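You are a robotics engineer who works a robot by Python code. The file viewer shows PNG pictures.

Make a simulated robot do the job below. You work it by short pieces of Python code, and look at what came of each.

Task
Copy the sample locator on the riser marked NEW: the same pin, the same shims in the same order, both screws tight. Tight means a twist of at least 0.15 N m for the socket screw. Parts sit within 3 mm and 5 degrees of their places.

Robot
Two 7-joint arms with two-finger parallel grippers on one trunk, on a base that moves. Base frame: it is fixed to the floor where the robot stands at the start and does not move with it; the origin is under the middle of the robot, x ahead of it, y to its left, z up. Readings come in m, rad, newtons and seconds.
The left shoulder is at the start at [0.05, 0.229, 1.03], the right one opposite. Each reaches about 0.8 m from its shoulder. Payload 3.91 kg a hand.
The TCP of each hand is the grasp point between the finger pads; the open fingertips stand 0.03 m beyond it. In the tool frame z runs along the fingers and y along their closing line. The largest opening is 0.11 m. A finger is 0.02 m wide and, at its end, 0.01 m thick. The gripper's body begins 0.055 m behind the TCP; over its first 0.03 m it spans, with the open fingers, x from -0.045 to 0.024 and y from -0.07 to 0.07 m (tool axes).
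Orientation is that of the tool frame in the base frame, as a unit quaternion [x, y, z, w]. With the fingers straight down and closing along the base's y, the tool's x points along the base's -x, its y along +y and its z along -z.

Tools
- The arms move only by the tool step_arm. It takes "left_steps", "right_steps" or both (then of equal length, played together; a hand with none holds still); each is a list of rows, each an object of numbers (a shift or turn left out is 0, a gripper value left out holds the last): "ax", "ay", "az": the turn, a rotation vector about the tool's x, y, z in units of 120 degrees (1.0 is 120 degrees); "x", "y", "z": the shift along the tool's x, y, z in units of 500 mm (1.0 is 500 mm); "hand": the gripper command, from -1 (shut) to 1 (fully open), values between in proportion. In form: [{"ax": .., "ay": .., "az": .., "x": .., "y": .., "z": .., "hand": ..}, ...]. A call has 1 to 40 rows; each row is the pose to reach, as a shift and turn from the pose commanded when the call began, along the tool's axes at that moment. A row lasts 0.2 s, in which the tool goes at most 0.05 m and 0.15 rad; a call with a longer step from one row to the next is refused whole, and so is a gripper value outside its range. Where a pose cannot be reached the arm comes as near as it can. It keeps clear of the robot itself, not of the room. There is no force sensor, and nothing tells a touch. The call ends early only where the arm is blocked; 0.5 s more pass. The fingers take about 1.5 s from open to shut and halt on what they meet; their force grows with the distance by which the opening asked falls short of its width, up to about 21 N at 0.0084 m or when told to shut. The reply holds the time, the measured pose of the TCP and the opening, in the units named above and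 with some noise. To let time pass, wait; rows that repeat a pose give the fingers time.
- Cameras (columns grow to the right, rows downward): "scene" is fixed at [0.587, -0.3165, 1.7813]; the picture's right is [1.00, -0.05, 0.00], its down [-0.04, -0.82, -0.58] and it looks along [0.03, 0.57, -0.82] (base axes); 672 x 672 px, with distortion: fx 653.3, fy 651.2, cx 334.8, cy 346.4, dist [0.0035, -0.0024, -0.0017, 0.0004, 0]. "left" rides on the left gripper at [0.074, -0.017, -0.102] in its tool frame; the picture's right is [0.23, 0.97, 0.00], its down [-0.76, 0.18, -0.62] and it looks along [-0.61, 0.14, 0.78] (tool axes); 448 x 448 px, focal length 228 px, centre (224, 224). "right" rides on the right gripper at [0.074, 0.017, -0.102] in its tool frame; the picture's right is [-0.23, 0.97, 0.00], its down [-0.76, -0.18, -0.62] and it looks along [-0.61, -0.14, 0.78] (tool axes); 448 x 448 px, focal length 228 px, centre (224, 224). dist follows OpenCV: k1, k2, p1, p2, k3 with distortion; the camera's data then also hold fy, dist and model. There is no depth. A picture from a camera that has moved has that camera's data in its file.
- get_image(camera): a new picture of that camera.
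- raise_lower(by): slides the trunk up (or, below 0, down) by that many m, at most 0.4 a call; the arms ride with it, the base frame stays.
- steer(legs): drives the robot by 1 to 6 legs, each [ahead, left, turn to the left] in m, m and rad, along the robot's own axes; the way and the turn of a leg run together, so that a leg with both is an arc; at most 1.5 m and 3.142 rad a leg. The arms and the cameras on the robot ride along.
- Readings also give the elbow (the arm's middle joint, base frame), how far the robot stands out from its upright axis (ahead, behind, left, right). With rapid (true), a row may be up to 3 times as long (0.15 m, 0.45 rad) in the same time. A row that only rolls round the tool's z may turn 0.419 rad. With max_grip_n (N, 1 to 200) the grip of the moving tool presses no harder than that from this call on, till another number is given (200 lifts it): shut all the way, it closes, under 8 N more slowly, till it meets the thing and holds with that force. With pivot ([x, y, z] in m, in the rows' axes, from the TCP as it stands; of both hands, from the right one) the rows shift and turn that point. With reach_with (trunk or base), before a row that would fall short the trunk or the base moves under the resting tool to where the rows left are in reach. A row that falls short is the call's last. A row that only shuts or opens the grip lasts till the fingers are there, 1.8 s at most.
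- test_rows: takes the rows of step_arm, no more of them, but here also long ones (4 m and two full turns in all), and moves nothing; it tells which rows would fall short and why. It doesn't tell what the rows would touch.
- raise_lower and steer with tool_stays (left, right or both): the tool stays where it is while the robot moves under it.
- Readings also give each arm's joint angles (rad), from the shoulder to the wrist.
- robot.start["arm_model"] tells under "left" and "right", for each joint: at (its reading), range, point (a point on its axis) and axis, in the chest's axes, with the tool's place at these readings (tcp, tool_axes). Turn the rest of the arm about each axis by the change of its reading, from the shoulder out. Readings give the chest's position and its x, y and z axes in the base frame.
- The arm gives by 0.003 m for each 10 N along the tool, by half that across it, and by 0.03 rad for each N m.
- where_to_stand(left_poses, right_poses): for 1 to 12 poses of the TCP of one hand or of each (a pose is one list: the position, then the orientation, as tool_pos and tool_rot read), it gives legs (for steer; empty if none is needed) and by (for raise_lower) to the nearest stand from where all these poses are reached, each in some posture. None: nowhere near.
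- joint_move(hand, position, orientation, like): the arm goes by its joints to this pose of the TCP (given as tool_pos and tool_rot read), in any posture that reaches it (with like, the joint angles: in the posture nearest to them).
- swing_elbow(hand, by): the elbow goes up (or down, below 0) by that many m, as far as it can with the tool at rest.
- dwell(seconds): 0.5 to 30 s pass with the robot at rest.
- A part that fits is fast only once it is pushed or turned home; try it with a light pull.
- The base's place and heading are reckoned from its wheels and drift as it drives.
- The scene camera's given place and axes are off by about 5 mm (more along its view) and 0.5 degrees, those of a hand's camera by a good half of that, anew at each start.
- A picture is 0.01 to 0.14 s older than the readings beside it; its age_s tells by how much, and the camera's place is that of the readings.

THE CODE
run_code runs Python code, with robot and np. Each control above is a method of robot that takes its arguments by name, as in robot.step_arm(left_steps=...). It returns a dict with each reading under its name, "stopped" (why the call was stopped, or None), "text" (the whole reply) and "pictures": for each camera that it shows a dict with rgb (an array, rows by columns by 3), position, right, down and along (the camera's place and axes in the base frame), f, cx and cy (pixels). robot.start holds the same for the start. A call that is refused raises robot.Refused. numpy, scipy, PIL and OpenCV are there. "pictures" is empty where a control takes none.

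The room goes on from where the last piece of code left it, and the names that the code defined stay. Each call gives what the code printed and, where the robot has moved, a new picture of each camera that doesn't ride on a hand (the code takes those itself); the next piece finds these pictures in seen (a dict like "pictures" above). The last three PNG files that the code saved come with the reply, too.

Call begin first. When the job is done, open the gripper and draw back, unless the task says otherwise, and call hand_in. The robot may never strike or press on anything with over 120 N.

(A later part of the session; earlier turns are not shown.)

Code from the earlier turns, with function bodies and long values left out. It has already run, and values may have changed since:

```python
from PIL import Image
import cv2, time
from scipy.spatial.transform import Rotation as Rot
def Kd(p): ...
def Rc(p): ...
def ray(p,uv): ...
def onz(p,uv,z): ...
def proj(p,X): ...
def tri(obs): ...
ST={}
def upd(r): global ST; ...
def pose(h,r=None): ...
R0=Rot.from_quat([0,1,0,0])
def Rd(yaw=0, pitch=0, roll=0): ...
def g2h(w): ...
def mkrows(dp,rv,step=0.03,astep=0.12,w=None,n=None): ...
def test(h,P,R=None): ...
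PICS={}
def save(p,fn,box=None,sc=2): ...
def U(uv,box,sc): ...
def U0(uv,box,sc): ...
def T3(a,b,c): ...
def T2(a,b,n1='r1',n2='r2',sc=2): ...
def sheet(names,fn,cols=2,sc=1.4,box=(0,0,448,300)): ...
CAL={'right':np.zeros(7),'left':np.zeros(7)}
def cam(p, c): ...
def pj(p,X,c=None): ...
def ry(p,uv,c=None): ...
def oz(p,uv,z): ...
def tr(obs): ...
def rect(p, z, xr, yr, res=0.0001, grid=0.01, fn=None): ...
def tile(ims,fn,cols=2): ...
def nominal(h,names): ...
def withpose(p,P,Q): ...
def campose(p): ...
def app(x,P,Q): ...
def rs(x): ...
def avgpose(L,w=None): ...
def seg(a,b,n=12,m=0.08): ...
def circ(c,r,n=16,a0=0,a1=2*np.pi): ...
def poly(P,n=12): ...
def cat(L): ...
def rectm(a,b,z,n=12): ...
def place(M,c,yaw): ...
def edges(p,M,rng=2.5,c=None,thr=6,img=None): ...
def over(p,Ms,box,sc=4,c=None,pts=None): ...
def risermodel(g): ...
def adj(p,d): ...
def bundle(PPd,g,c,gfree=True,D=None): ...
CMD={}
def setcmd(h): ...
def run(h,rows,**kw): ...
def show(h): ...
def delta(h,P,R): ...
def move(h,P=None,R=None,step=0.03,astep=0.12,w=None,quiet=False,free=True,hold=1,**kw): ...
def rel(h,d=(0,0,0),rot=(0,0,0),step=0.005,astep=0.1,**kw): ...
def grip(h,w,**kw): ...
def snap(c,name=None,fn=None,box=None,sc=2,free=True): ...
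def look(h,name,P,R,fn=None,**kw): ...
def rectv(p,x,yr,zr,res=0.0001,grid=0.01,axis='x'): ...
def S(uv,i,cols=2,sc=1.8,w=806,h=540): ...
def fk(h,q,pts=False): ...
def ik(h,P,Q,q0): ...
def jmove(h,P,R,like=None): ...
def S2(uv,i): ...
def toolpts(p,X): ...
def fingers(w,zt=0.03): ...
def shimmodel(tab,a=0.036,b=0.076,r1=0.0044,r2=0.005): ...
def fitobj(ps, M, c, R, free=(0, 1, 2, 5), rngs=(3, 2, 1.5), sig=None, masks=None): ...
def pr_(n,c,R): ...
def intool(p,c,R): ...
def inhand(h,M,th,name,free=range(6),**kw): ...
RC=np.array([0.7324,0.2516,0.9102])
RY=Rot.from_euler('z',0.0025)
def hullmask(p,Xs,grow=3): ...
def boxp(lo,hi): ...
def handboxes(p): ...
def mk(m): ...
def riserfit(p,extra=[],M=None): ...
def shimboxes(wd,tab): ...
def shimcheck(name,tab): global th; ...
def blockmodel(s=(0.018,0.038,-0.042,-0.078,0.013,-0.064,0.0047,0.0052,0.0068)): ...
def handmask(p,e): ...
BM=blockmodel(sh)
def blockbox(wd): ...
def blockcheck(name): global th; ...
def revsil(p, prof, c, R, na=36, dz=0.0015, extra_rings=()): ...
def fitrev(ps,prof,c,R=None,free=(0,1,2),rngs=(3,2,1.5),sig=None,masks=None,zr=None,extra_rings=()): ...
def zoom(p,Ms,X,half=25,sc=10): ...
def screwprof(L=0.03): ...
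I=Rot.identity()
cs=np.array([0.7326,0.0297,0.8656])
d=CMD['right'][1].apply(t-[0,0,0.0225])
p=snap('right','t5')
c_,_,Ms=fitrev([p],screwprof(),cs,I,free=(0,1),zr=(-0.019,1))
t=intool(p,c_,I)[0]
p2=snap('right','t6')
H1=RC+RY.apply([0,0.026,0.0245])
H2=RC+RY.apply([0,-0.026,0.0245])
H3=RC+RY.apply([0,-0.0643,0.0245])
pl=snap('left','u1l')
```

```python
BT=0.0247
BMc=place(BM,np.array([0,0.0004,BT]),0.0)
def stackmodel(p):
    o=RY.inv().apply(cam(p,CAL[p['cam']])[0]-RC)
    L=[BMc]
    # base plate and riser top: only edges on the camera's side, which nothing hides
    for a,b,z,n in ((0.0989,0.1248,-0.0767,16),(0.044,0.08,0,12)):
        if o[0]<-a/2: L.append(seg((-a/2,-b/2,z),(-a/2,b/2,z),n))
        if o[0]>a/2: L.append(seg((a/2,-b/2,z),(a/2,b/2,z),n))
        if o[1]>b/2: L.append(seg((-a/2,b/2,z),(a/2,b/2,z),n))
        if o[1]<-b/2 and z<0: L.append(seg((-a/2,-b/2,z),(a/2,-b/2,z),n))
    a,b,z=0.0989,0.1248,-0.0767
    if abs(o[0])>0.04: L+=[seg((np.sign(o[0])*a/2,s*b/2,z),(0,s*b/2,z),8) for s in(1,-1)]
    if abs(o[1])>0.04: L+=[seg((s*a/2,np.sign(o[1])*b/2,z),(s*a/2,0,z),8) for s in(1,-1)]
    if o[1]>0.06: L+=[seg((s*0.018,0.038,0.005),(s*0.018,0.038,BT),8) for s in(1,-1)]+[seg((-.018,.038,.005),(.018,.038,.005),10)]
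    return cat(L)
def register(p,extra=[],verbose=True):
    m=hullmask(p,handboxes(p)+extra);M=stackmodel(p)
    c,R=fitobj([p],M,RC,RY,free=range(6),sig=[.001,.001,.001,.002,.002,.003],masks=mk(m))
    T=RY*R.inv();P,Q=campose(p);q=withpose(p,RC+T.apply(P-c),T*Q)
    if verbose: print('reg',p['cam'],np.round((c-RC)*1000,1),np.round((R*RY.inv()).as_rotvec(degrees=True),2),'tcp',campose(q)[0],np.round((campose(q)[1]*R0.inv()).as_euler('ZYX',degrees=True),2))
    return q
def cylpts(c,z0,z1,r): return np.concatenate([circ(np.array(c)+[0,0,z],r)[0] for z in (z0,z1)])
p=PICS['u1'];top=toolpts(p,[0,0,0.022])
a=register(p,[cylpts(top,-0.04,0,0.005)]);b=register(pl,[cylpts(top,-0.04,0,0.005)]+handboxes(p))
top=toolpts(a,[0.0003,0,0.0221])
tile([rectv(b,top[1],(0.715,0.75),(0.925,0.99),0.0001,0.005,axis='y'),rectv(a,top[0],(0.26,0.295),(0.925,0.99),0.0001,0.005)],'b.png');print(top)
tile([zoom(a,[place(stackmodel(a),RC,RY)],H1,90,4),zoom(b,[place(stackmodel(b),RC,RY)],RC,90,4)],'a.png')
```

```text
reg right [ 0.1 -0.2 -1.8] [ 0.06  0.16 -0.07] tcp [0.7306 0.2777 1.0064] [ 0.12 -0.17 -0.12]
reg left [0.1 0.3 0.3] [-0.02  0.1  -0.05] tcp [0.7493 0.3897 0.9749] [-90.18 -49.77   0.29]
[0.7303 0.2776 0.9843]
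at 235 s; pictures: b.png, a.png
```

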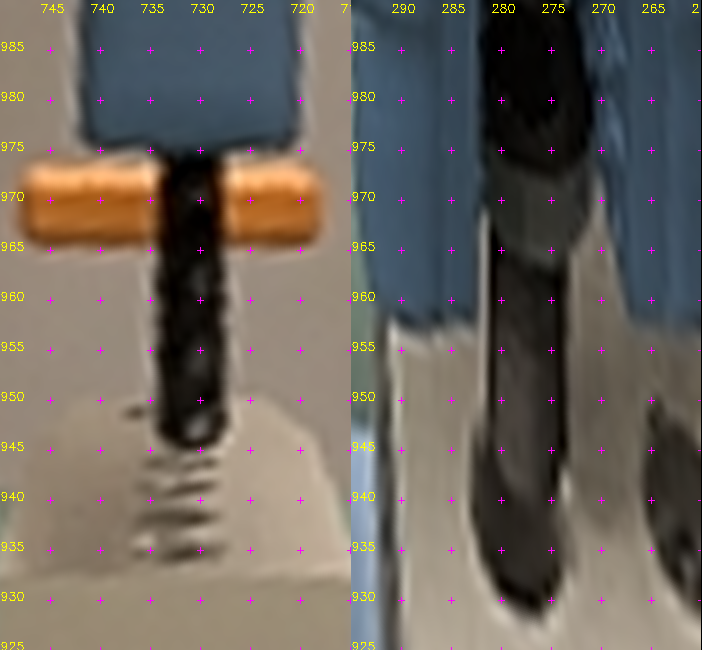

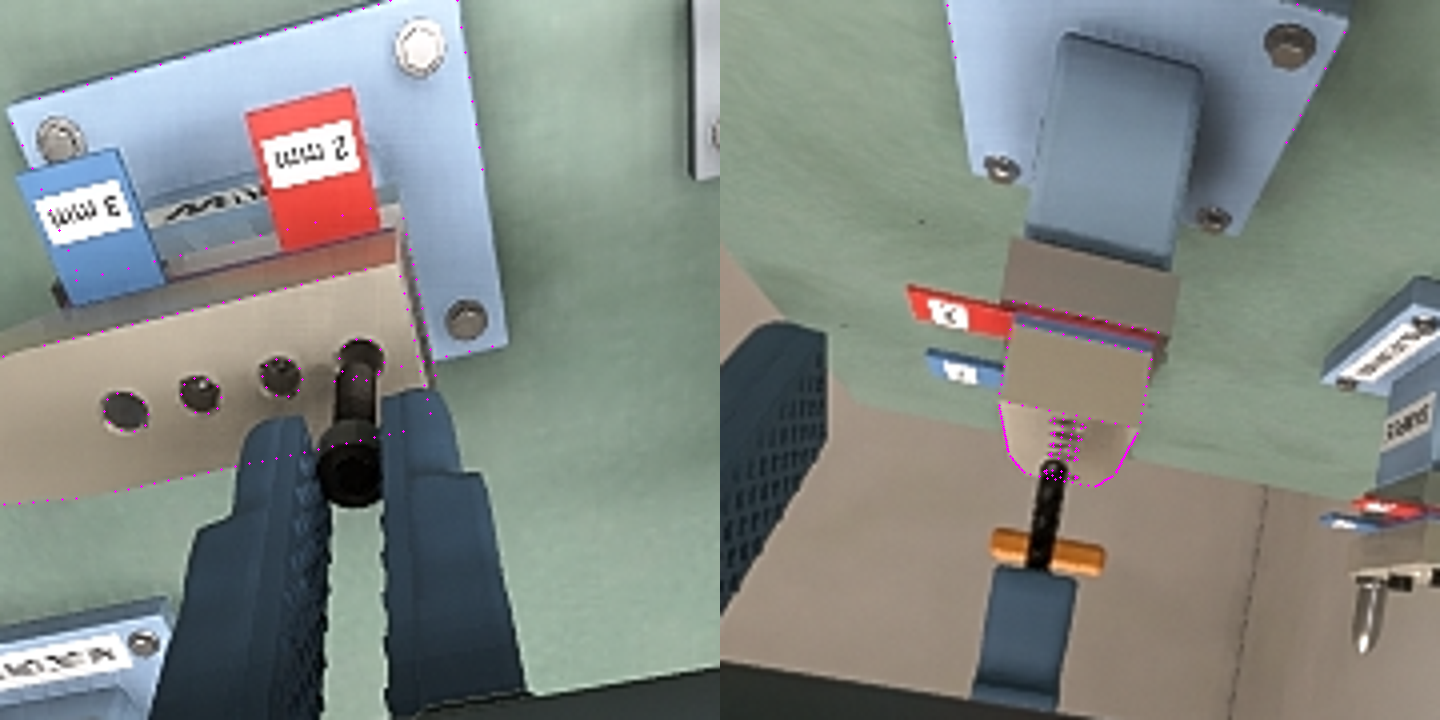

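```python
def both(name,H,zr=(0.925,0.99),extra_len=0.04,half=0.0175,res=0.0001):
    p=snap('right',name,free=False);q=snap('left',name+'l');top=toolpts(p,[0,0,0.022])
    a=register(p,[cylpts(top,-extra_len,0,0.0065)]);b=register(q,[cylpts(top,-extra_len,0,0.0065)]+handboxes(p),False)
    PICS[name]=a;PICS[name+'l']=b
    A=rectv(b,H[1],(H[0]-half,H[0]+half),zr,res,0.005,axis='y');B=rectv(a,H[0],(H[1]-half,H[1]+half),zr,res,0.005)
    for im in (A,B): im[::6,im.shape[1]//2]=(0,255,0)
    Z=zoom(a,[circ(H,0.0047)],H,32,A.shape[0]/64)
    Image.fromarray(np.concatenate([x[:min(A.shape[0],Z.shape[0])] for x in (A,B,Z)],1)).save('a.png')
    return a,b
rel('right',(0.0013,0.0,-0.004),hold=1)
rel('right',(0,0,-0.005),hold=2)
a,b=both('u2',H1)
```

```text
right [0.7345 0.2763 1.0004] ypr [ 0.11  0.   -0.11] w 0.0119 | err mm [ 1.4 -1.4 -0.5] deg [-0.1 -0.   0.1] j [ 2.16  0.12 -1.82  1.41 -0.97  1.52 -1.94]
right [0.7345 0.2782 0.9967] ypr [ 0.11  0.   -0.11] w 0.0118 | err mm [1.4 0.5 0.8] deg [-0.1 -0.   0.1] j [ 2.16  0.11 -1.84  1.42 -0.96  1.49 -1.94]
reg right [ 1.4  0.2 -0.6] [ 0.03  0.15 -0.05] tcp [0.7328 0.2776 0.9965] [ 0.15 -0.22 -0.12]
at 236 s; pictures: scene, a.png
```

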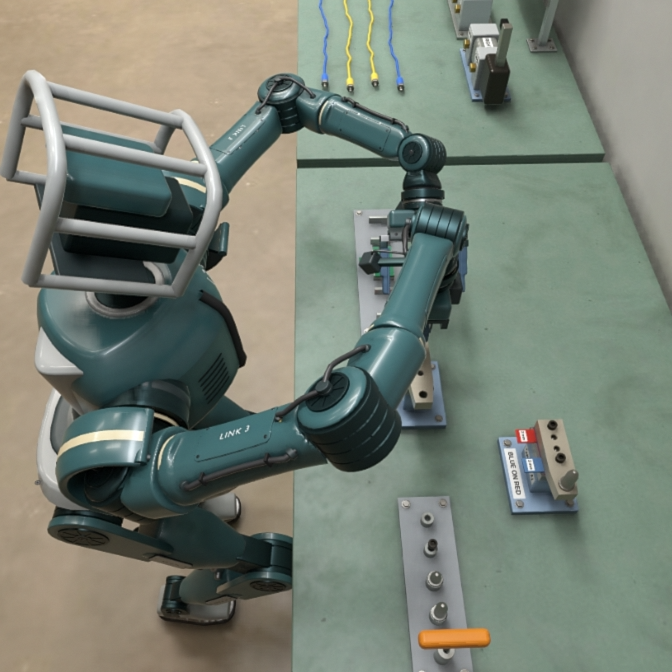

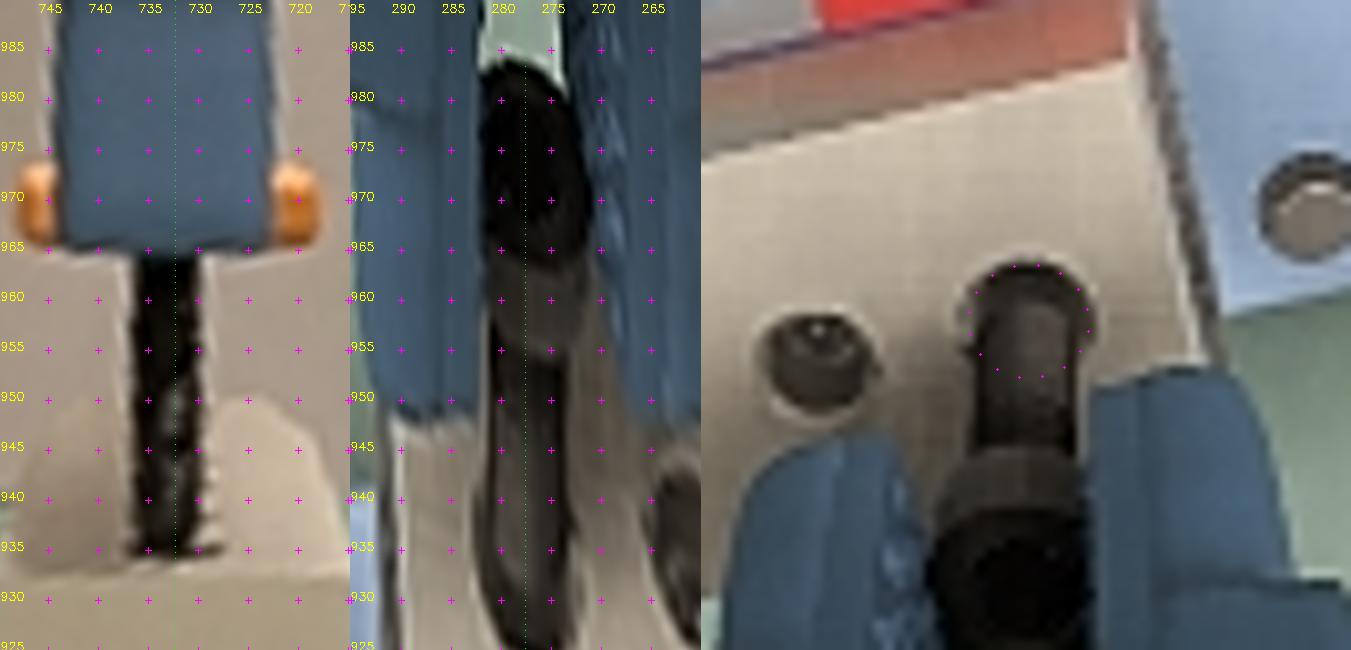

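```python
rel('right',(-0.0006,0.0,-0.002),hold=1)
rel('right',(0,0,-0.014),step=0.002,hold=2)
a,b=both('u3',H1)
```

```text
right [0.7335 0.279  0.993 ] ypr [ 0.11  0.   -0.11] w 0.0118 | err mm [ 1.   1.3 -0.9] deg [-0.1 -0.   0.1] j [ 2.16  0.12 -1.84  1.42 -0.96  1.49 -1.94]
right [0.7333 0.2778 0.9798] ypr [ 0.11  0.   -0.11] w 0.0118 | err mm [ 0.8  0.1 -0.1] deg [-0.1 -0.   0.1] j [ 2.14  0.12 -1.86  1.45 -0.98  1.46 -1.92]
reg right [ 0.8 -0.2 -1.3] [ 0.04  0.2  -0.02] tcp [0.7319 0.2782 0.9814] [ 0.13 -0.22 -0.17]
at 239 s; pictures: scene, a.png
```

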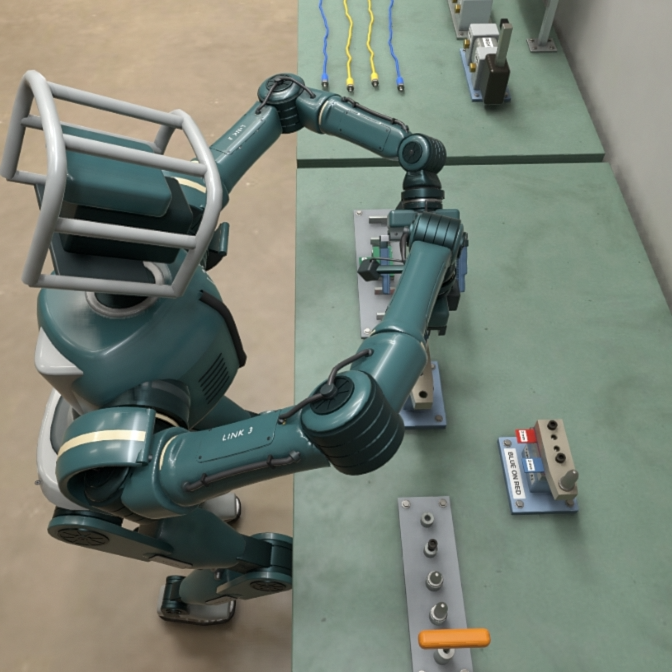

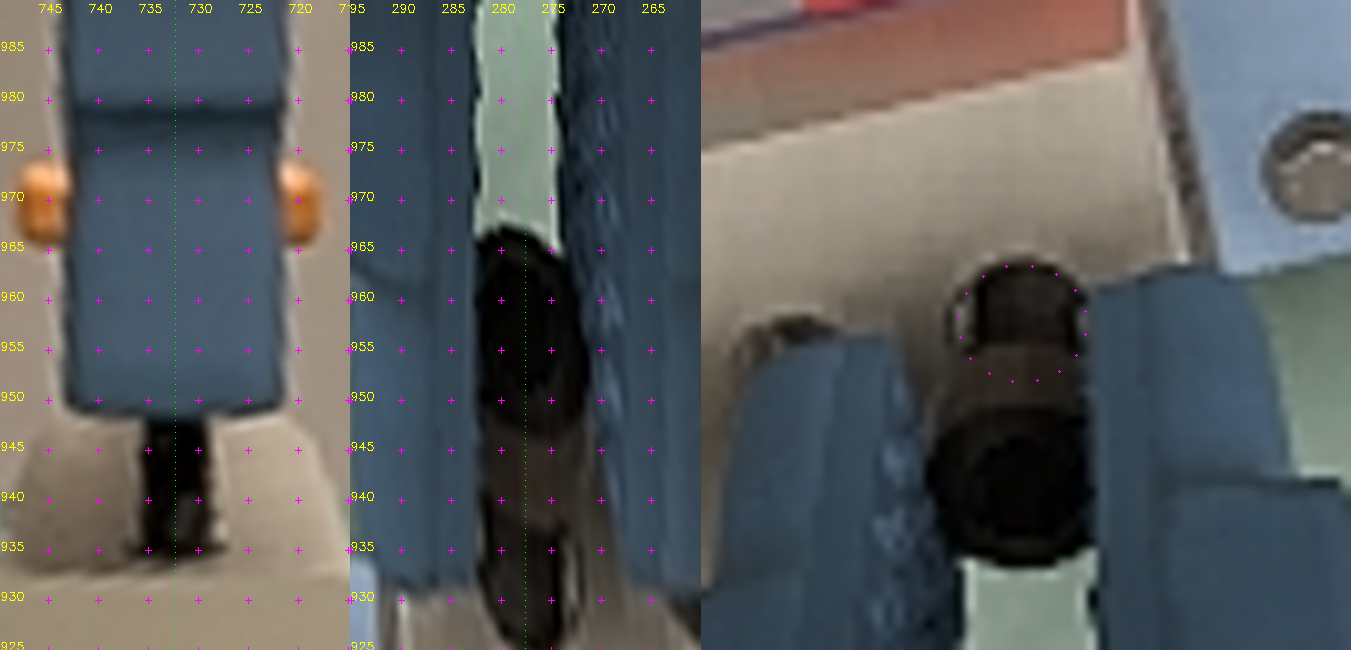

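```python
rel('right',(0,-0.0002,-0.0095),step=0.002,hold=2)
a,b=both('u4',H1)
def headtool(p):
    P,Q=campose(p);c_,_,Ms=fitrev([p],screwprof(),P+Q.apply([0.0003,0,0.0221]),I,free=(0,1),zr=(-0.002,1));return intool(p,c_,I)[0]
for n in ('t6','u1','u2','u3','u4'): print(n,headtool(PICS[n]))
```

```text
right [0.7324 0.2774 0.9701] ypr [0.11 0.   0.  ] w 0.0119 | err mm [-0.1 -0.1 -0.3] deg [0.  0.  0.1] j [ 2.13  0.12 -1.86  1.47 -1.    1.44 -1.92]
reg right [ 0.5 -0.5 -1.5] [ 0.07  0.23 -0.05] tcp [0.7319 0.2777 0.9713] [ 0.13 -0.28 -0.07]
t6 [ 0.0004 -0.0002  0.0221]
u1 [ 0.0004 -0.0003  0.0221]
u2 [ 0.0003 -0.0002  0.0221]
u3 [ 0.0003 -0.0002  0.0221]
u4 [ 0.0003 -0.0001  0.0221]
at 240 s; pictures: scene, a.png
```

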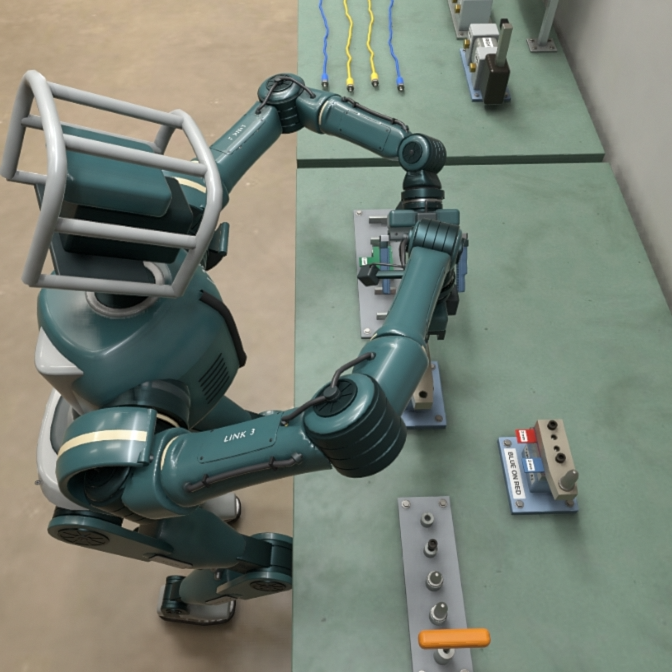

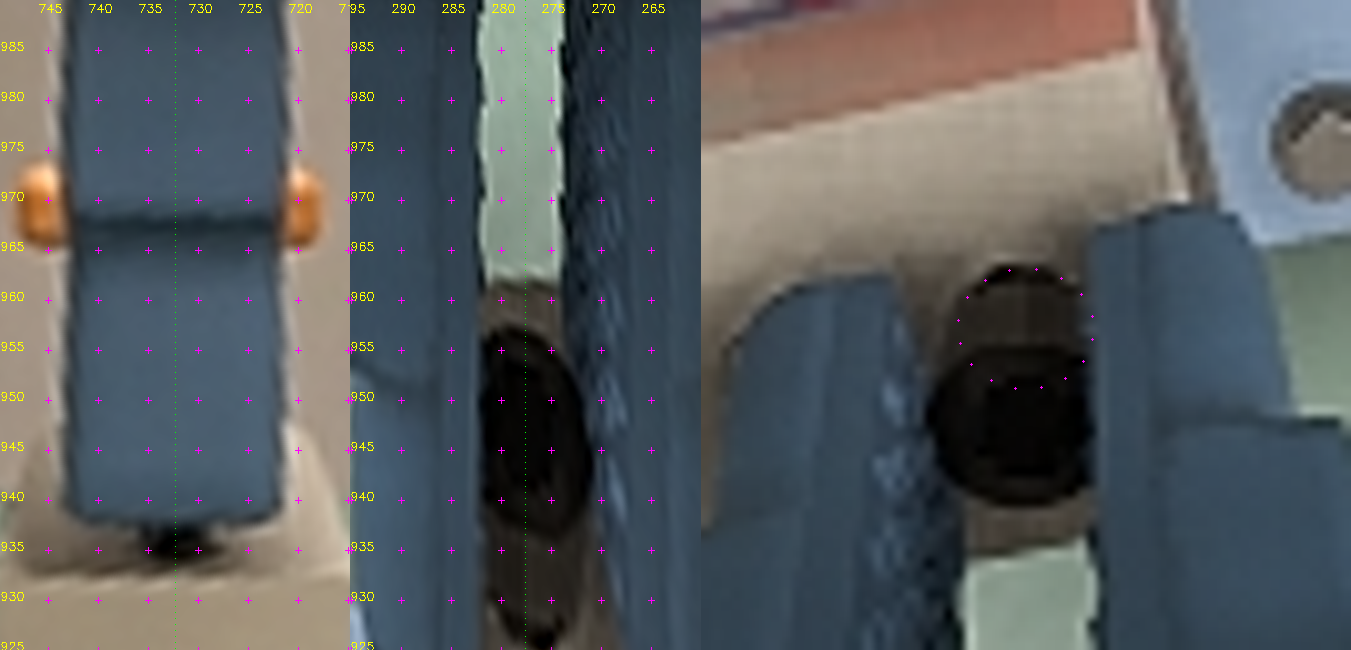

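```python
grip('right',0.024)
rel('right',(0,0,0.02),hold=2)
a,b=both('u5',H1)
def headz(a,b,H,z0):
    c_,_,Ms=fitrev([x for x in (a,b) if x is not None],screwprof(),[H[0],H[1],z0],I,free=(0,1,2),zr=(-0.0085,1),masks=handmask,sig=[.001,.001,.005]);print('head top',c_,'above block %.1f'%((c_[2]-H[2]-0.008)*1000));return c_,Ms
c_,Ms=headz(a,b,H1,0.947)
tile([zoom(x,[M],c_,20,15) for x,M in zip((a,b),Ms)],'b.png')
```

```text
right [0.7324 0.2774 0.97  ] ypr [0.11 0.   0.  ] w 0.0236 | err mm [-0.1 -0.1 -0.4] deg [0.  0.  0.1] j [ 2.13  0.12 -1.86  1.47 -1.    1.44 -1.92]
right [0.733  0.2767 0.99  ] ypr [0.11 0.   0.  ] w 0.0236 | err mm [ 0.5 -0.8 -0.4] deg [0.  0.  0.1] j [ 2.15  0.12 -1.84  1.43 -0.98  1.49 -1.93]
reg right [ 0.   1.  -1.7] [ 0.06  0.19 -0.07] tcp [0.7323 0.277  0.9911] [ 0.16 -0.18 -0.03]
head top [0.7324 0.2773 0.9476] above block 4.9
at 243 s; pictures: scene, a.png, b.png
```

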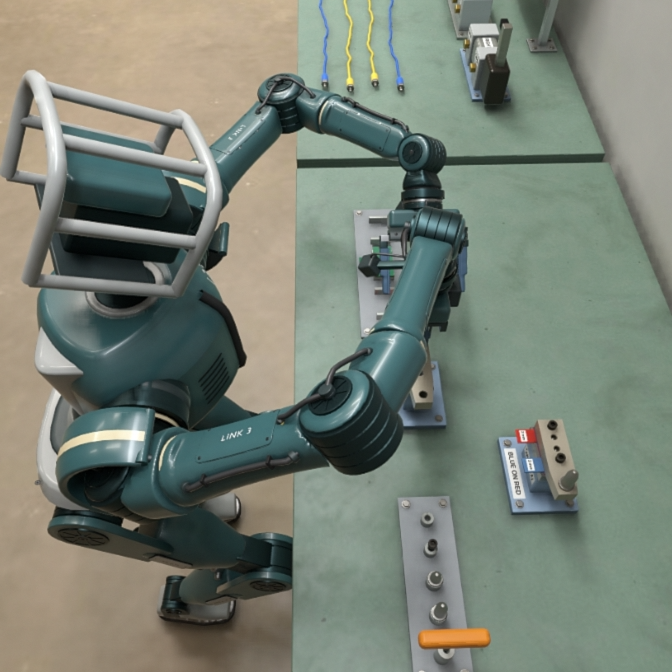

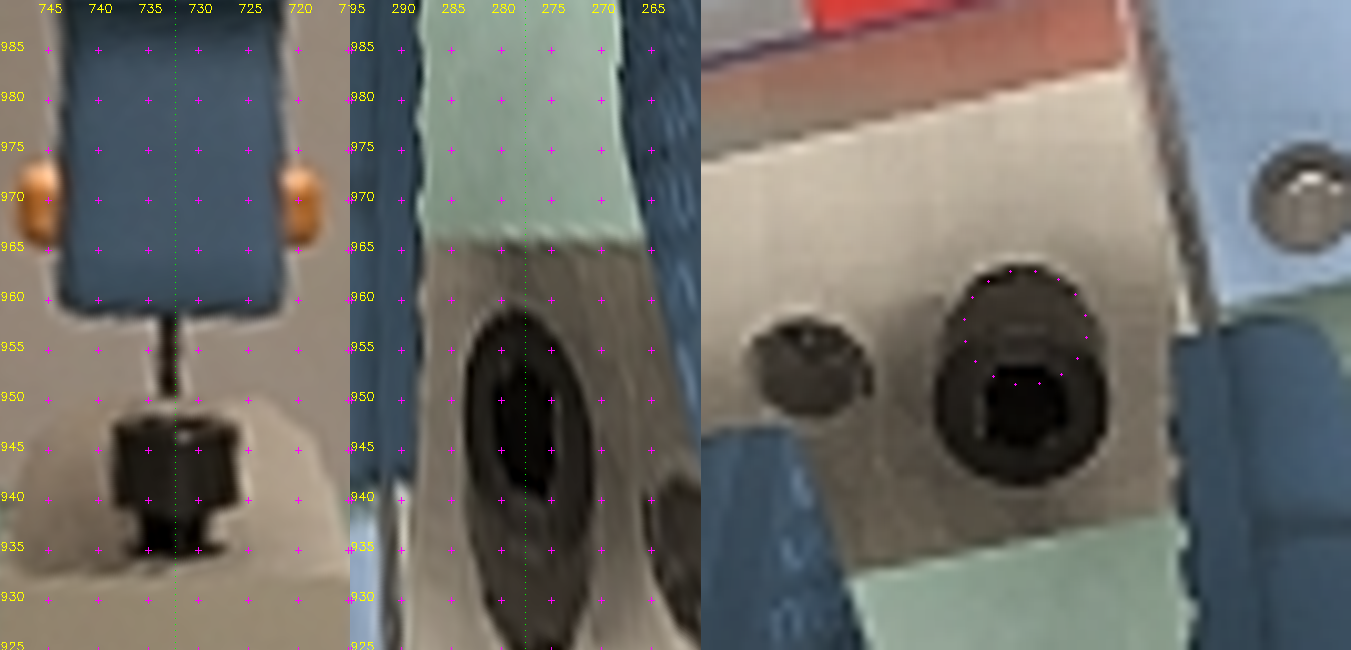

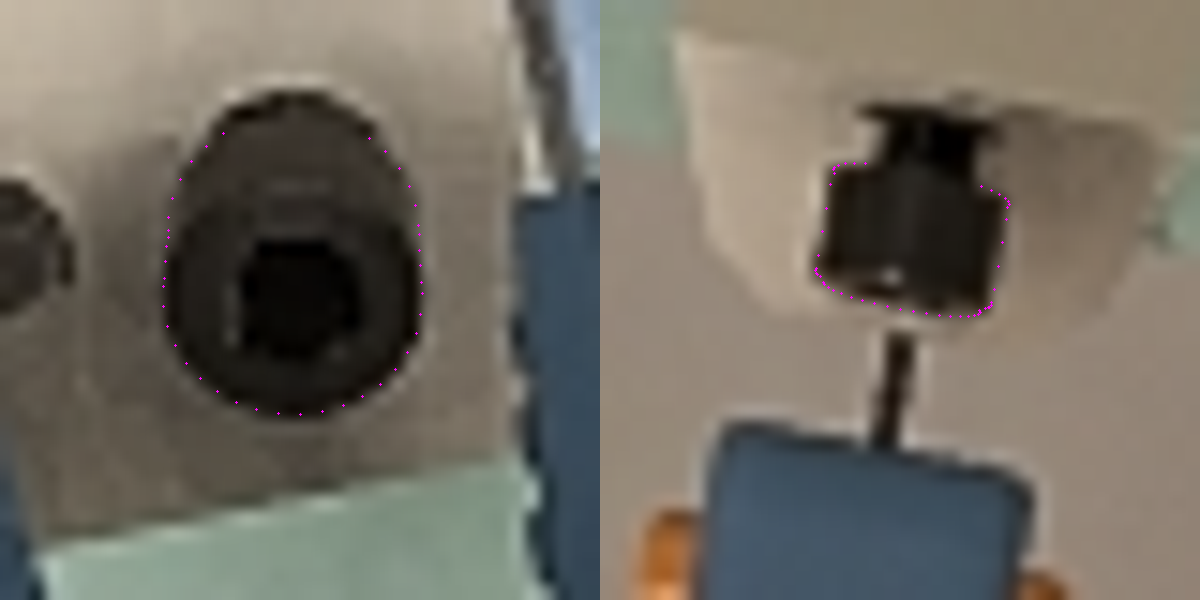

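```python
move('right',[H1[0],H1[1],1.02],step=0.015)
move('right',[0.733,-0.015,1.0],Rd(0,0),step=0.03)
look('right','v1',[0.733,-0.0153,0.905],Rd(0,0),step=0.015)
cs=np.array([0.733,-0.0153,0.8656])
p=PICS['v1'];c_,_,_=fitrev([p],screwprof(),cs,I,free=(0,1),zr=(-0.019,1),masks=handmask);t=intool(p,c_,I)[0];print(c_,t)
d=CMD['right'][1].apply(t-[0,0,0.0225]);print(d)
rel('right',d,hold=2)
p=snap('right','v2');c_,_,Ms=fitrev([p],screwprof(),cs,I,free=(0,1),zr=(-0.019,1),masks=handmask);t=intool(p,c_,I)[0];print(t)
Image.fromarray(zoom(p,Ms+[toolpts(p,fingers(0.024))],c_,45)).save('a.png')
```

```text
right [0.7332 0.2762 1.0199] ypr [0.11 0.   0.  ] w 0.0236 | err mm [ 0.9 -1.4 -0.1] deg [0.  0.  0.1] j [ 2.19  0.11 -1.82  1.39 -0.94  1.54 -1.96]
right [ 0.7342 -0.0168  0.9999] ypr [0.11 0.   0.  ] w 0.0236 | err mm [ 1.2 -1.8 -0.1] deg [0.  0.  0.1] j [ 2.27  0.92 -1.97  1.77 -1.13  1.66 -2.35]
right [ 0.7328 -0.0145  0.9035] ypr [0.11 0.   0.  ] w 0.0236 | err mm [-0.2  0.8 -1.5] deg [0.  0.  0.1] j [ 2.12  0.96 -2.05  1.89 -1.29  1.46 -2.3 ]
[ 0.7344 -0.0157  0.8656] [-0.0011 -0.001   0.0385]
[ 0.0011 -0.001  -0.016 ]
right [ 0.7333 -0.016   0.8884] ypr [0.11 0.   0.  ] w 0.0236 | err mm [-0.8  0.1 -0.2] deg [0.  0.  0.1] j [ 2.08  0.97 -2.06  1.9  -1.32  1.44 -2.3 ]
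[0.0002 0.0009 0.0227]
at 249 s; pictures: scene, a.png
```

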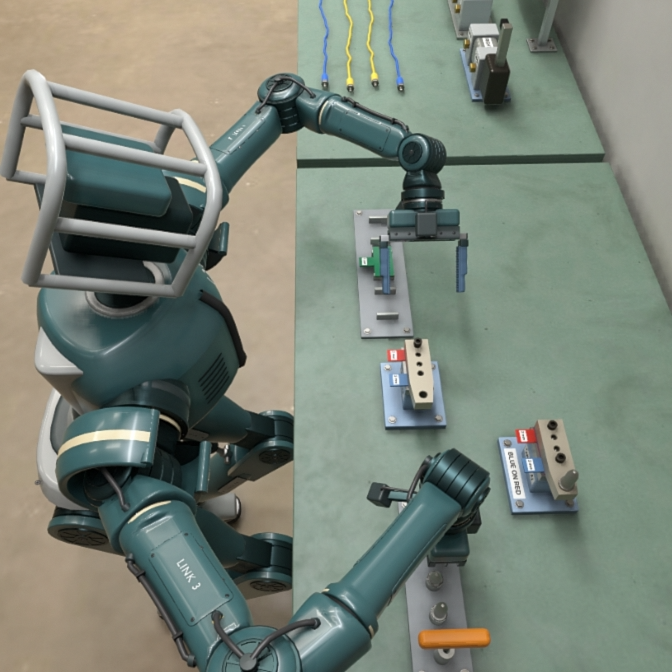

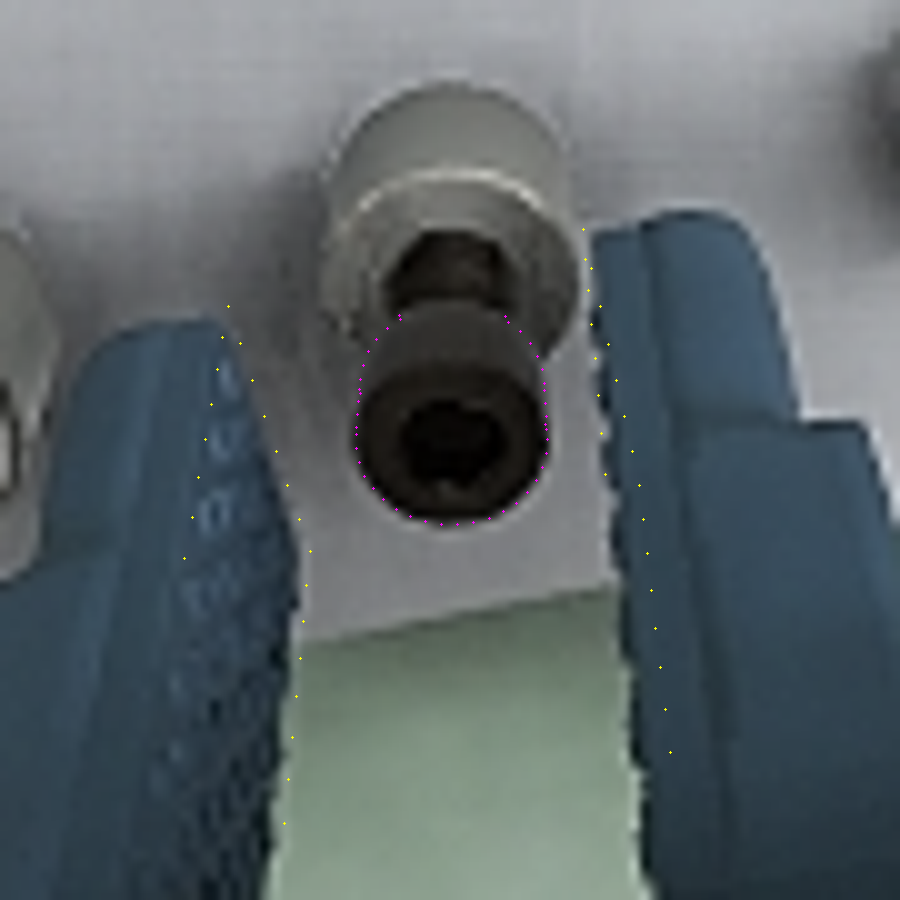

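```python
rel('right',(0,0.0008,-0.0003),hold=2)
grip('right',0)
rel('right',(0,0,0.04),step=0.004,hold=2)
print(headtool(snap('right','v3')))
assert 0.0105<ST['right_grip_width']<0.0135
move('right',[0.733,-0.015,1.03],step=0.02)
move('right',[H2[0],H2[1],1.03],Rd(0,0),step=0.025)
move('right',[H2[0],H2[1],1.002],Rd(0,0),step=0.01,hold=3)
a,b=both('v4',H2)
```

```text
right [ 0.7346 -0.0145  0.8884] ypr [0.11 0.   0.  ] w 0.0236 | err mm [0.5 0.8 0.1] deg [0.  0.  0.1] j [ 2.08  0.96 -2.06  1.9  -1.32  1.44 -2.3 ]
right [ 0.7346 -0.0145  0.8884] ypr [0.11 0.   0.  ] w 0.0118 | err mm [0.5 0.8 0.1] deg [0.  0.  0.1] j [ 2.08  0.96 -2.06  1.9  -1.32  1.44 -2.3 ]
right [ 0.7344 -0.0145  0.9269] ypr [0.11 0.   0.  ] w 0.0118 | err mm [ 0.3  0.8 -1.4] deg [0.  0.  0.1] j [ 2.15  0.96 -2.03  1.87 -1.25  1.51 -2.31]
[ 0.0007 -0.0001  0.0221]
right [ 0.7344 -0.0139  1.0295] ypr [ 0.11  0.   -0.11] w 0.0118 | err mm [ 1.4  1.1 -0.5] deg [-0.1 -0.   0.1] j [ 2.3   0.89 -1.93  1.71 -1.1   1.73 -2.36]
right [0.7316 0.2259 1.0319] ypr [0.   0.   0.34] w 0.0118 | err mm [-0.9  0.3  1.9] deg [ 0.3  0.  -0. ] j [ 2.24  0.26 -1.84  1.49 -0.92  1.56 -2.  ]
right [0.7325 0.2251 1.0021] ypr [0.   0.   0.34] w 0.0118 | err mm [ 0.  -0.5  0.1] deg [ 0.3 -0.   0. ] j [ 2.2   0.28 -1.86  1.55 -0.97  1.5  -1.97]
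reg right [ 1.   0.2 -1.6] [ 0.02  0.08 -0.01] tcp [0.731  0.225  1.0032] [ 0.04 -0.12  0.3 ]
at 259 s; pictures: scene, a.png
```

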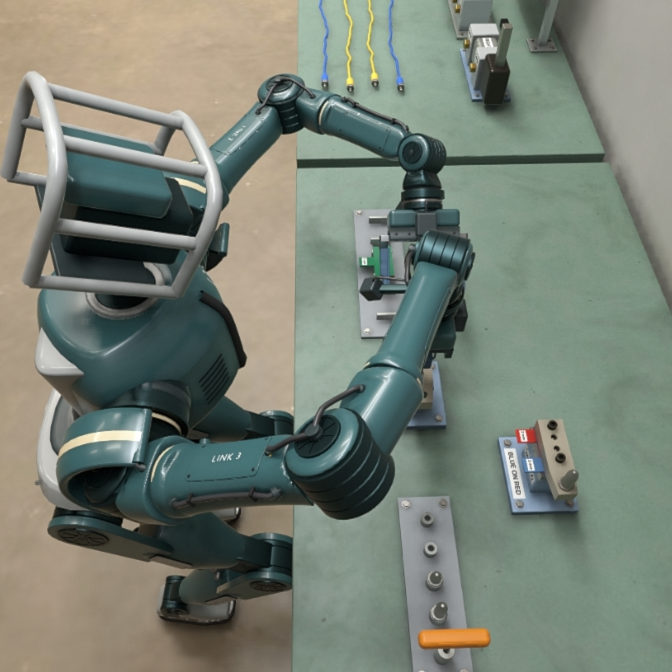

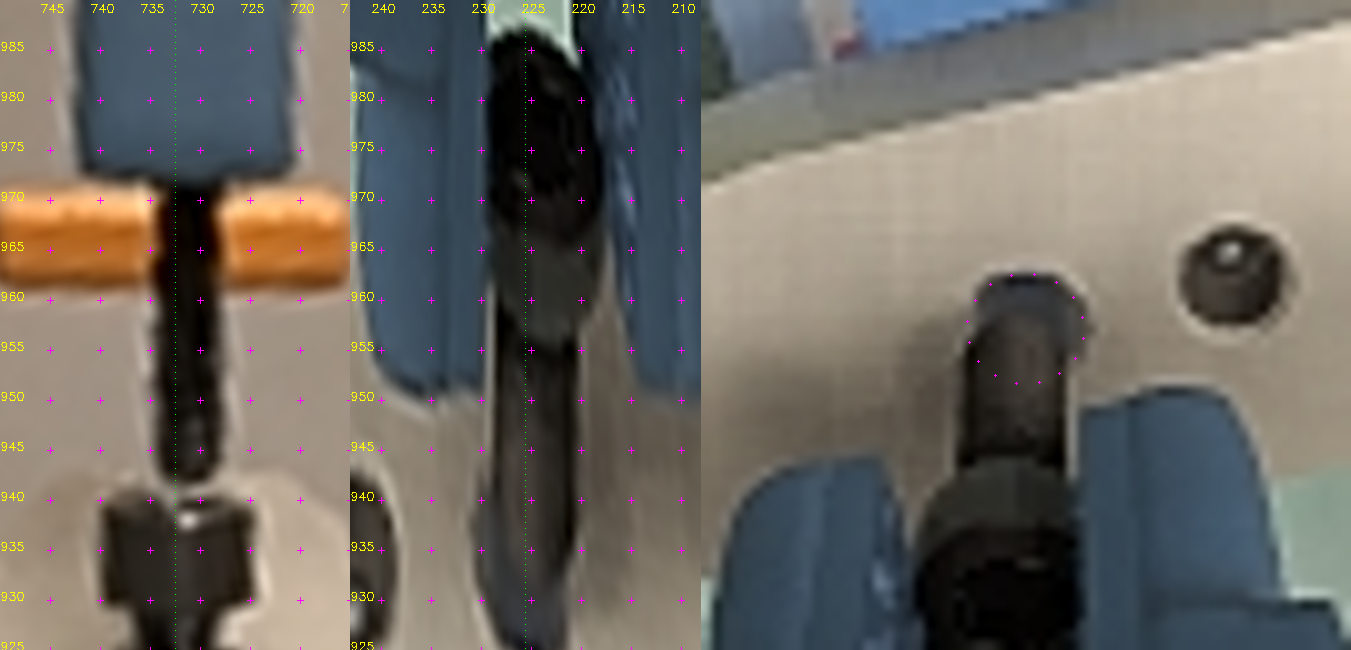

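```python
rel('right',(0.0007,0.0006,-0.003),hold=1)
rel('right',(0,0,-0.003),hold=2)
a,b=both('v5',H2)
```

```text
right [0.7329 0.226  0.9988] ypr [0.   0.   0.23] w 0.0118 | err mm [-0.3 -0.1 -0.2] deg [ 0.1 -0.   0. ] j [ 2.19  0.27 -1.86  1.54 -0.97  1.5  -1.97]
right [0.732  0.2263 0.9968] ypr [0.   0.   0.34] w 0.0118 | err mm [-1.2  0.2  0.8] deg [ 0.3 -0.   0. ] j [ 2.18  0.27 -1.86  1.55 -0.98  1.49 -1.97]
reg right [ 0.  -0.4 -1. ] [ 0.03  0.17 -0.12] tcp [0.7319 0.2265 0.9976] [ 0.13 -0.16  0.31]
at 260 s; pictures: scene, a.png
```

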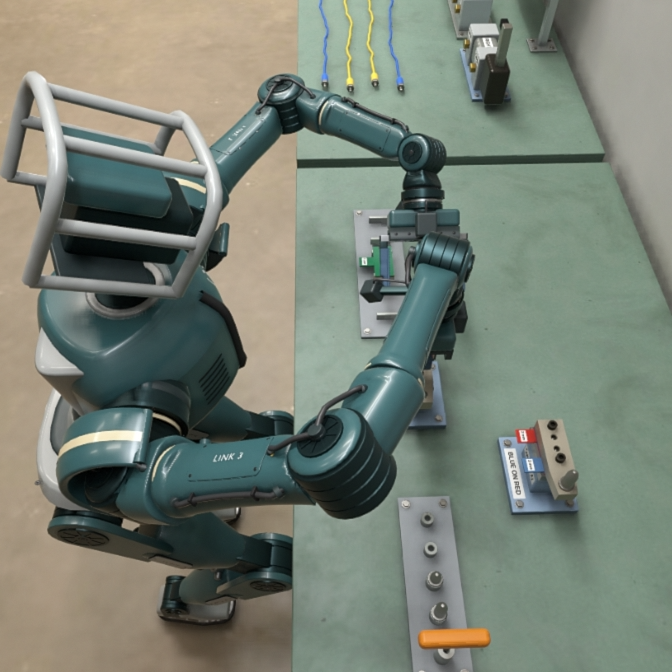

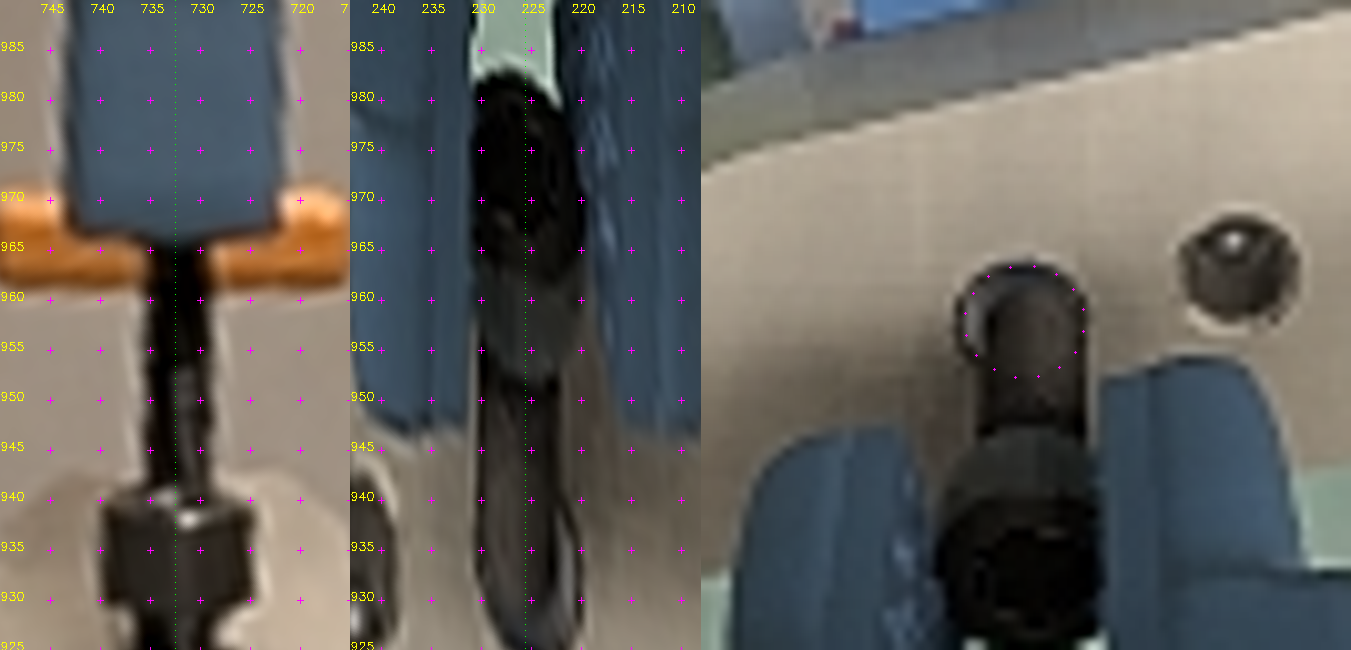

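```python
rel('right',(0.0001,-0.0006,-0.002),hold=1)
rel('right',(0,0,-0.013),step=0.002,hold=2)
a,b=both('v6',H2);print(headtool(a))
if abs(headtool(a)[0])<0.0012:
    rel('right',(0,0,-0.0108),step=0.002,hold=2)
    a,b=both('v7',H2);print(headtool(a))
```

```text
right [0.7336 0.2249 0.9941] ypr [0.   0.   0.34] w 0.0118 | err mm [ 0.3 -0.6  0.1] deg [ 0.3 -0.   0. ] j [ 2.18  0.28 -1.86  1.56 -0.98  1.49 -1.97]
right [0.7343 0.2261 0.9815] ypr [0.   0.   0.34] w 0.0118 | err mm [1.  0.6 0.5] deg [ 0.3 -0.   0. ] j [ 2.16  0.28 -1.87  1.58 -1.    1.46 -1.96]
reg right [ 1.7  0.3 -0.9] [-0.05  0.15 -0.13] tcp [0.7322 0.2255 0.9824] [ 0.11 -0.18  0.35]
[ 0.0007 -0.0001  0.0221]
right [0.7337 0.2258 0.9702] ypr [0.   0.   0.23] w 0.0118 | err mm [ 0.4  0.3 -0. ] deg [ 0.1 -0.   0. ] j [ 2.15  0.28 -1.88  1.59 -1.02  1.44 -1.95]
reg right [ 0.5 -0.1 -1. ] [-0.04  0.19 -0.09] tcp [0.7323 0.2256 0.9714] [ 0.06 -0.19  0.24]
[ 0.0008 -0.0001  0.0221]
at 264 s; pictures: scene, a.png
```

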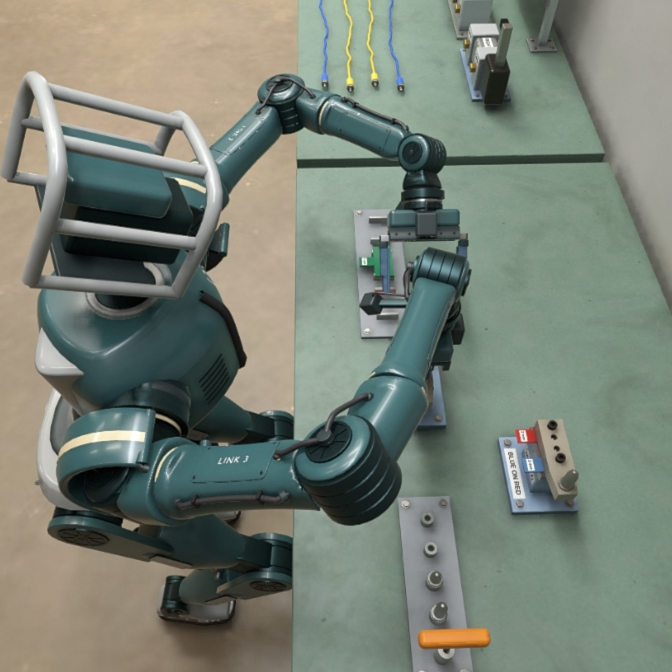

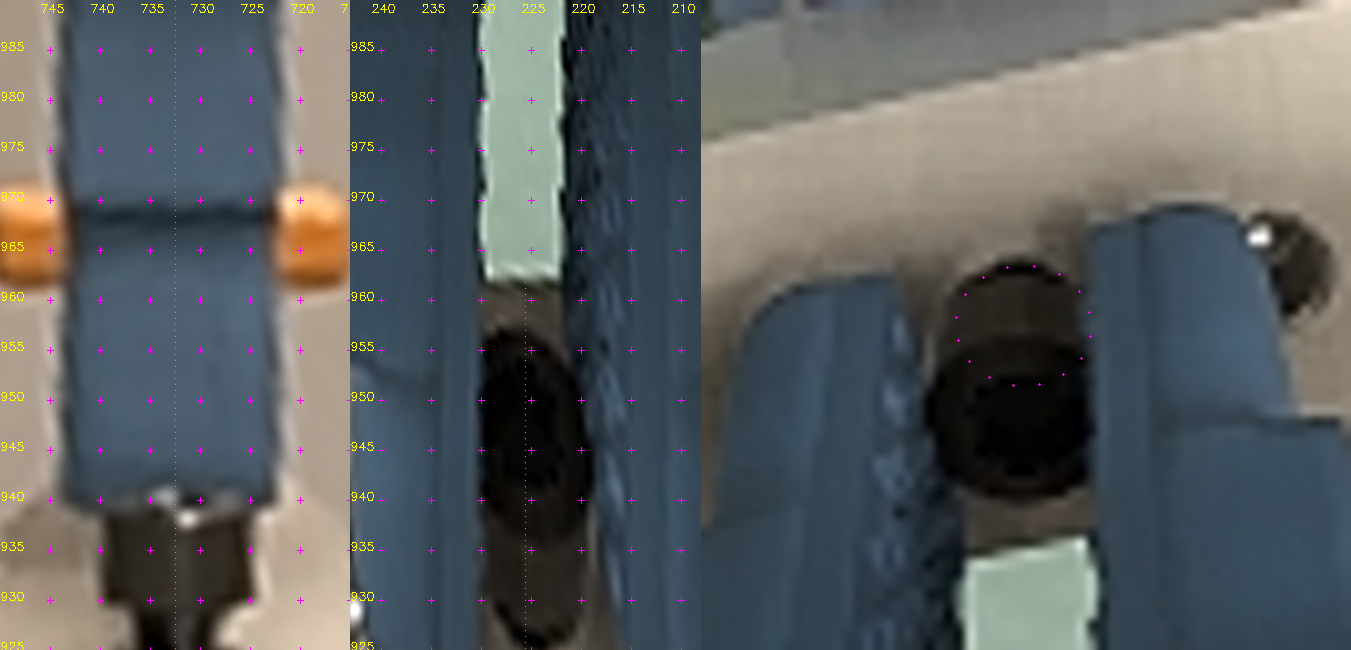

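```python
print(test('left',[0.802,0.395,0.975],Rd(-110,50)))
move('left',[0.802,0.395,0.975],Rd(-110,50),step=0.015)
def twist(h,ang,dz=0,piv=(0,0),da=0.14,hold=1,pre=0.0,w=None,quiet=False,**kw):
    n=int(np.ceil(abs(ang)/da));rows=[];pv=np.array([piv[0],piv[1],0])
    for i in range(1,n+1):
        a=ang*i/n;t=pv-Rot.from_euler('z',a).apply(pv)+[0,0,pre+dz*i/n]
        rows.append(dict(x=float(t[0]/.5),y=float(t[1]/.5),z=float(t[2]/.5),az=float(a/np.radians(120))))
        if w is not None: rows[-1]['hand']=g2h(w)
    rows+=[rows[-1]]*hold;assert len(rows)<=40
    r=run(h,rows,**kw)
    if not quiet: show(h)
    return r
def sidev(b,H,zr=(0.93,0.96),half=0.015,res=0.00007):
    # upright plane through H facing the camera
    o=cam(b,CAL[b['cam']])[0];v=(H-o)*[1,1,0];v/=np.linalg.norm(v);u=np.array([v[1],-v[0],0])
    zs=np.arange(zr[1],zr[0],-res)-res/2;ss=np.arange(-half,half,res)+res/2;Sg,Z=np.meshgrid(ss,zs)
    P=H*[1,1,0]+Sg.reshape(-1,1)*u+Z.reshape(-1,1)*[0,0,1];uv=(pj(b,P)-.5).astype(np.float32).reshape(*Z.shape,2)
    im=cv2.remap(b['rgb'],uv[...,0],uv[...,1],cv2.INTER_CUBIC)
    for z in np.arange(np.ceil(zr[0]/.005),zr[1]/.005)*.005:
        r=min(int((zr[1]-z)/res),im.shape[0]-1);im[r,::8]=(255,0,255);cv2.putText(im,'%.0f'%(z*1000),(0,r),0,0.45,(255,255,0),1)
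    im[::8,im.shape[1]//2]=(0,255,0);return im
twist('right',4.5,dz=0.0009,pre=0.0008,piv=(0.0006,0))
p=snap('right','w1',free=False);print(headtool(p))
b=register(snap('left','w1l'),handboxes(p))
tile([sidev(b,H2),zoom(p,[],toolpts(p,[0,0,.022]),21,10)],'a.png')
```

```text
every row is in reach
left [0.8006 0.3951 0.9753] ypr [-110.28  -50.27   -0.11] w 0.1098 | err mm [-1.4  0.1  0.3] deg [-0.2  0.2 -0.4] j [ 1.7   0.74 -1.57  1.3   2.5  -1.49 -1.35]
right [0.7334 0.2262 0.9685] ypr [101.77   0.09  -0.07] w 0.0118 | err mm [ 0.9  0.1 -0. ] deg [-0.2 -0.1 -0.4] j [ 2.43  0.12 -2.26  1.6  -0.65  1.2   2.34]
[ 0.0008 -0.0002  0.0221]
reg left [0.3 0.5 0.3] [ 0.04  0.19 -0.05] tcp [0.8001 0.3943 0.9755] [-110.22  -50.13    0.26]
at 273 s; pictures: scene, a.png
```

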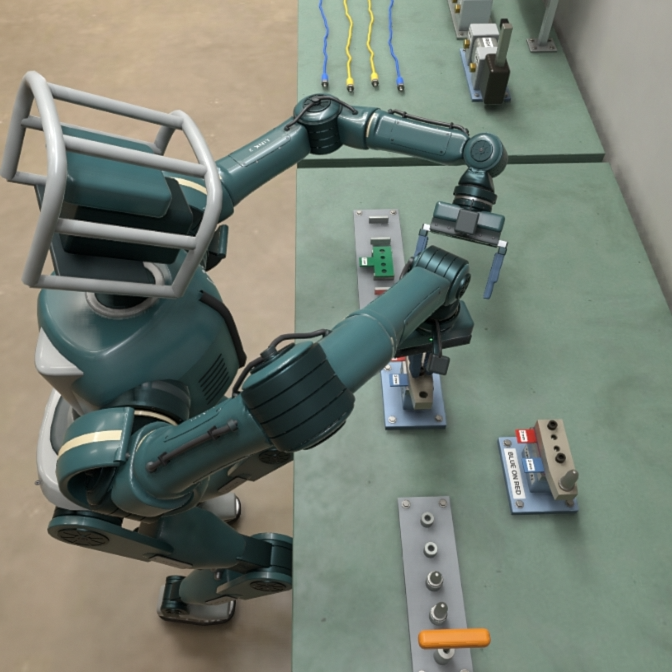

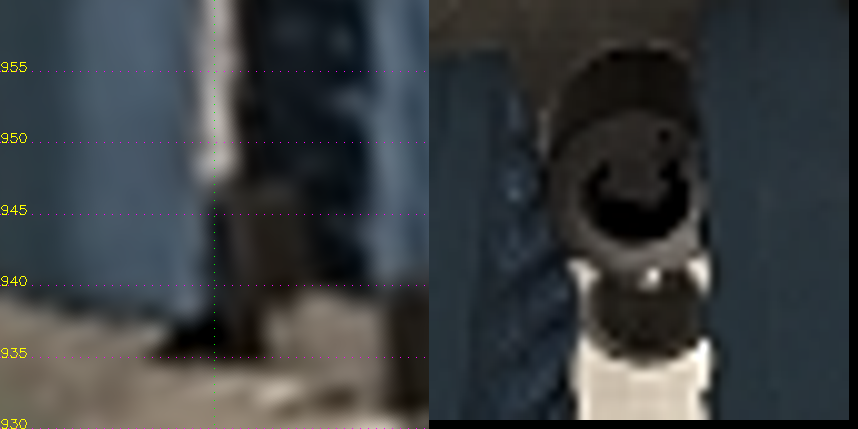

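```python
grip('right',0.026)
rel('right',(0,0,0.018),step=0.01,hold=1)
def heights(name,z1=0.947,z2=0.947,fn='a.png'):
    p=snap('right',name,free=False);q=snap('left',name+'l')
    ex=[cylpts(H,0,0.014,0.007) for H in (H1,H2)]
    b=register(q,ex+handboxes(p),False);PICS[name+'l']=b
    out=[]
    for H,z in ((H1,z1),(H2,z2)):
        c_,_,Ms=fitrev([b],screwprof(),[H[0],H[1],z],I,free=(0,2),zr=(-0.0085,1),sig=[.0005,.005],rngs=(2,1.5,1.5));out.append(c_[2])
    print('gap mm',np.round((np.array(out)-H1[2]-0.008)*1000,1))
    tile([sidev(b,H1),sidev(b,H2)],fn);return out
hz=heights('w2')
```

```text
right [0.7335 0.2264 0.9678] ypr [101.86   0.     0.  ] w 0.0255 | err mm [ 1.   0.3 -0.7] deg [-0.1  0.  -0.3] j [ 2.43  0.12 -2.26  1.6  -0.65  1.19  2.33]
right [0.7331 0.2249 0.9861] ypr [101.86   0.09  -0.07] w 0.0255 | err mm [ 0.6 -1.2 -0.4] deg [-0.2 -0.1 -0.3] j [ 2.45  0.13 -2.25  1.57 -0.63  1.24  2.32]
gap mm [4.7 3.8]
at 274 s; pictures: scene, a.png
```

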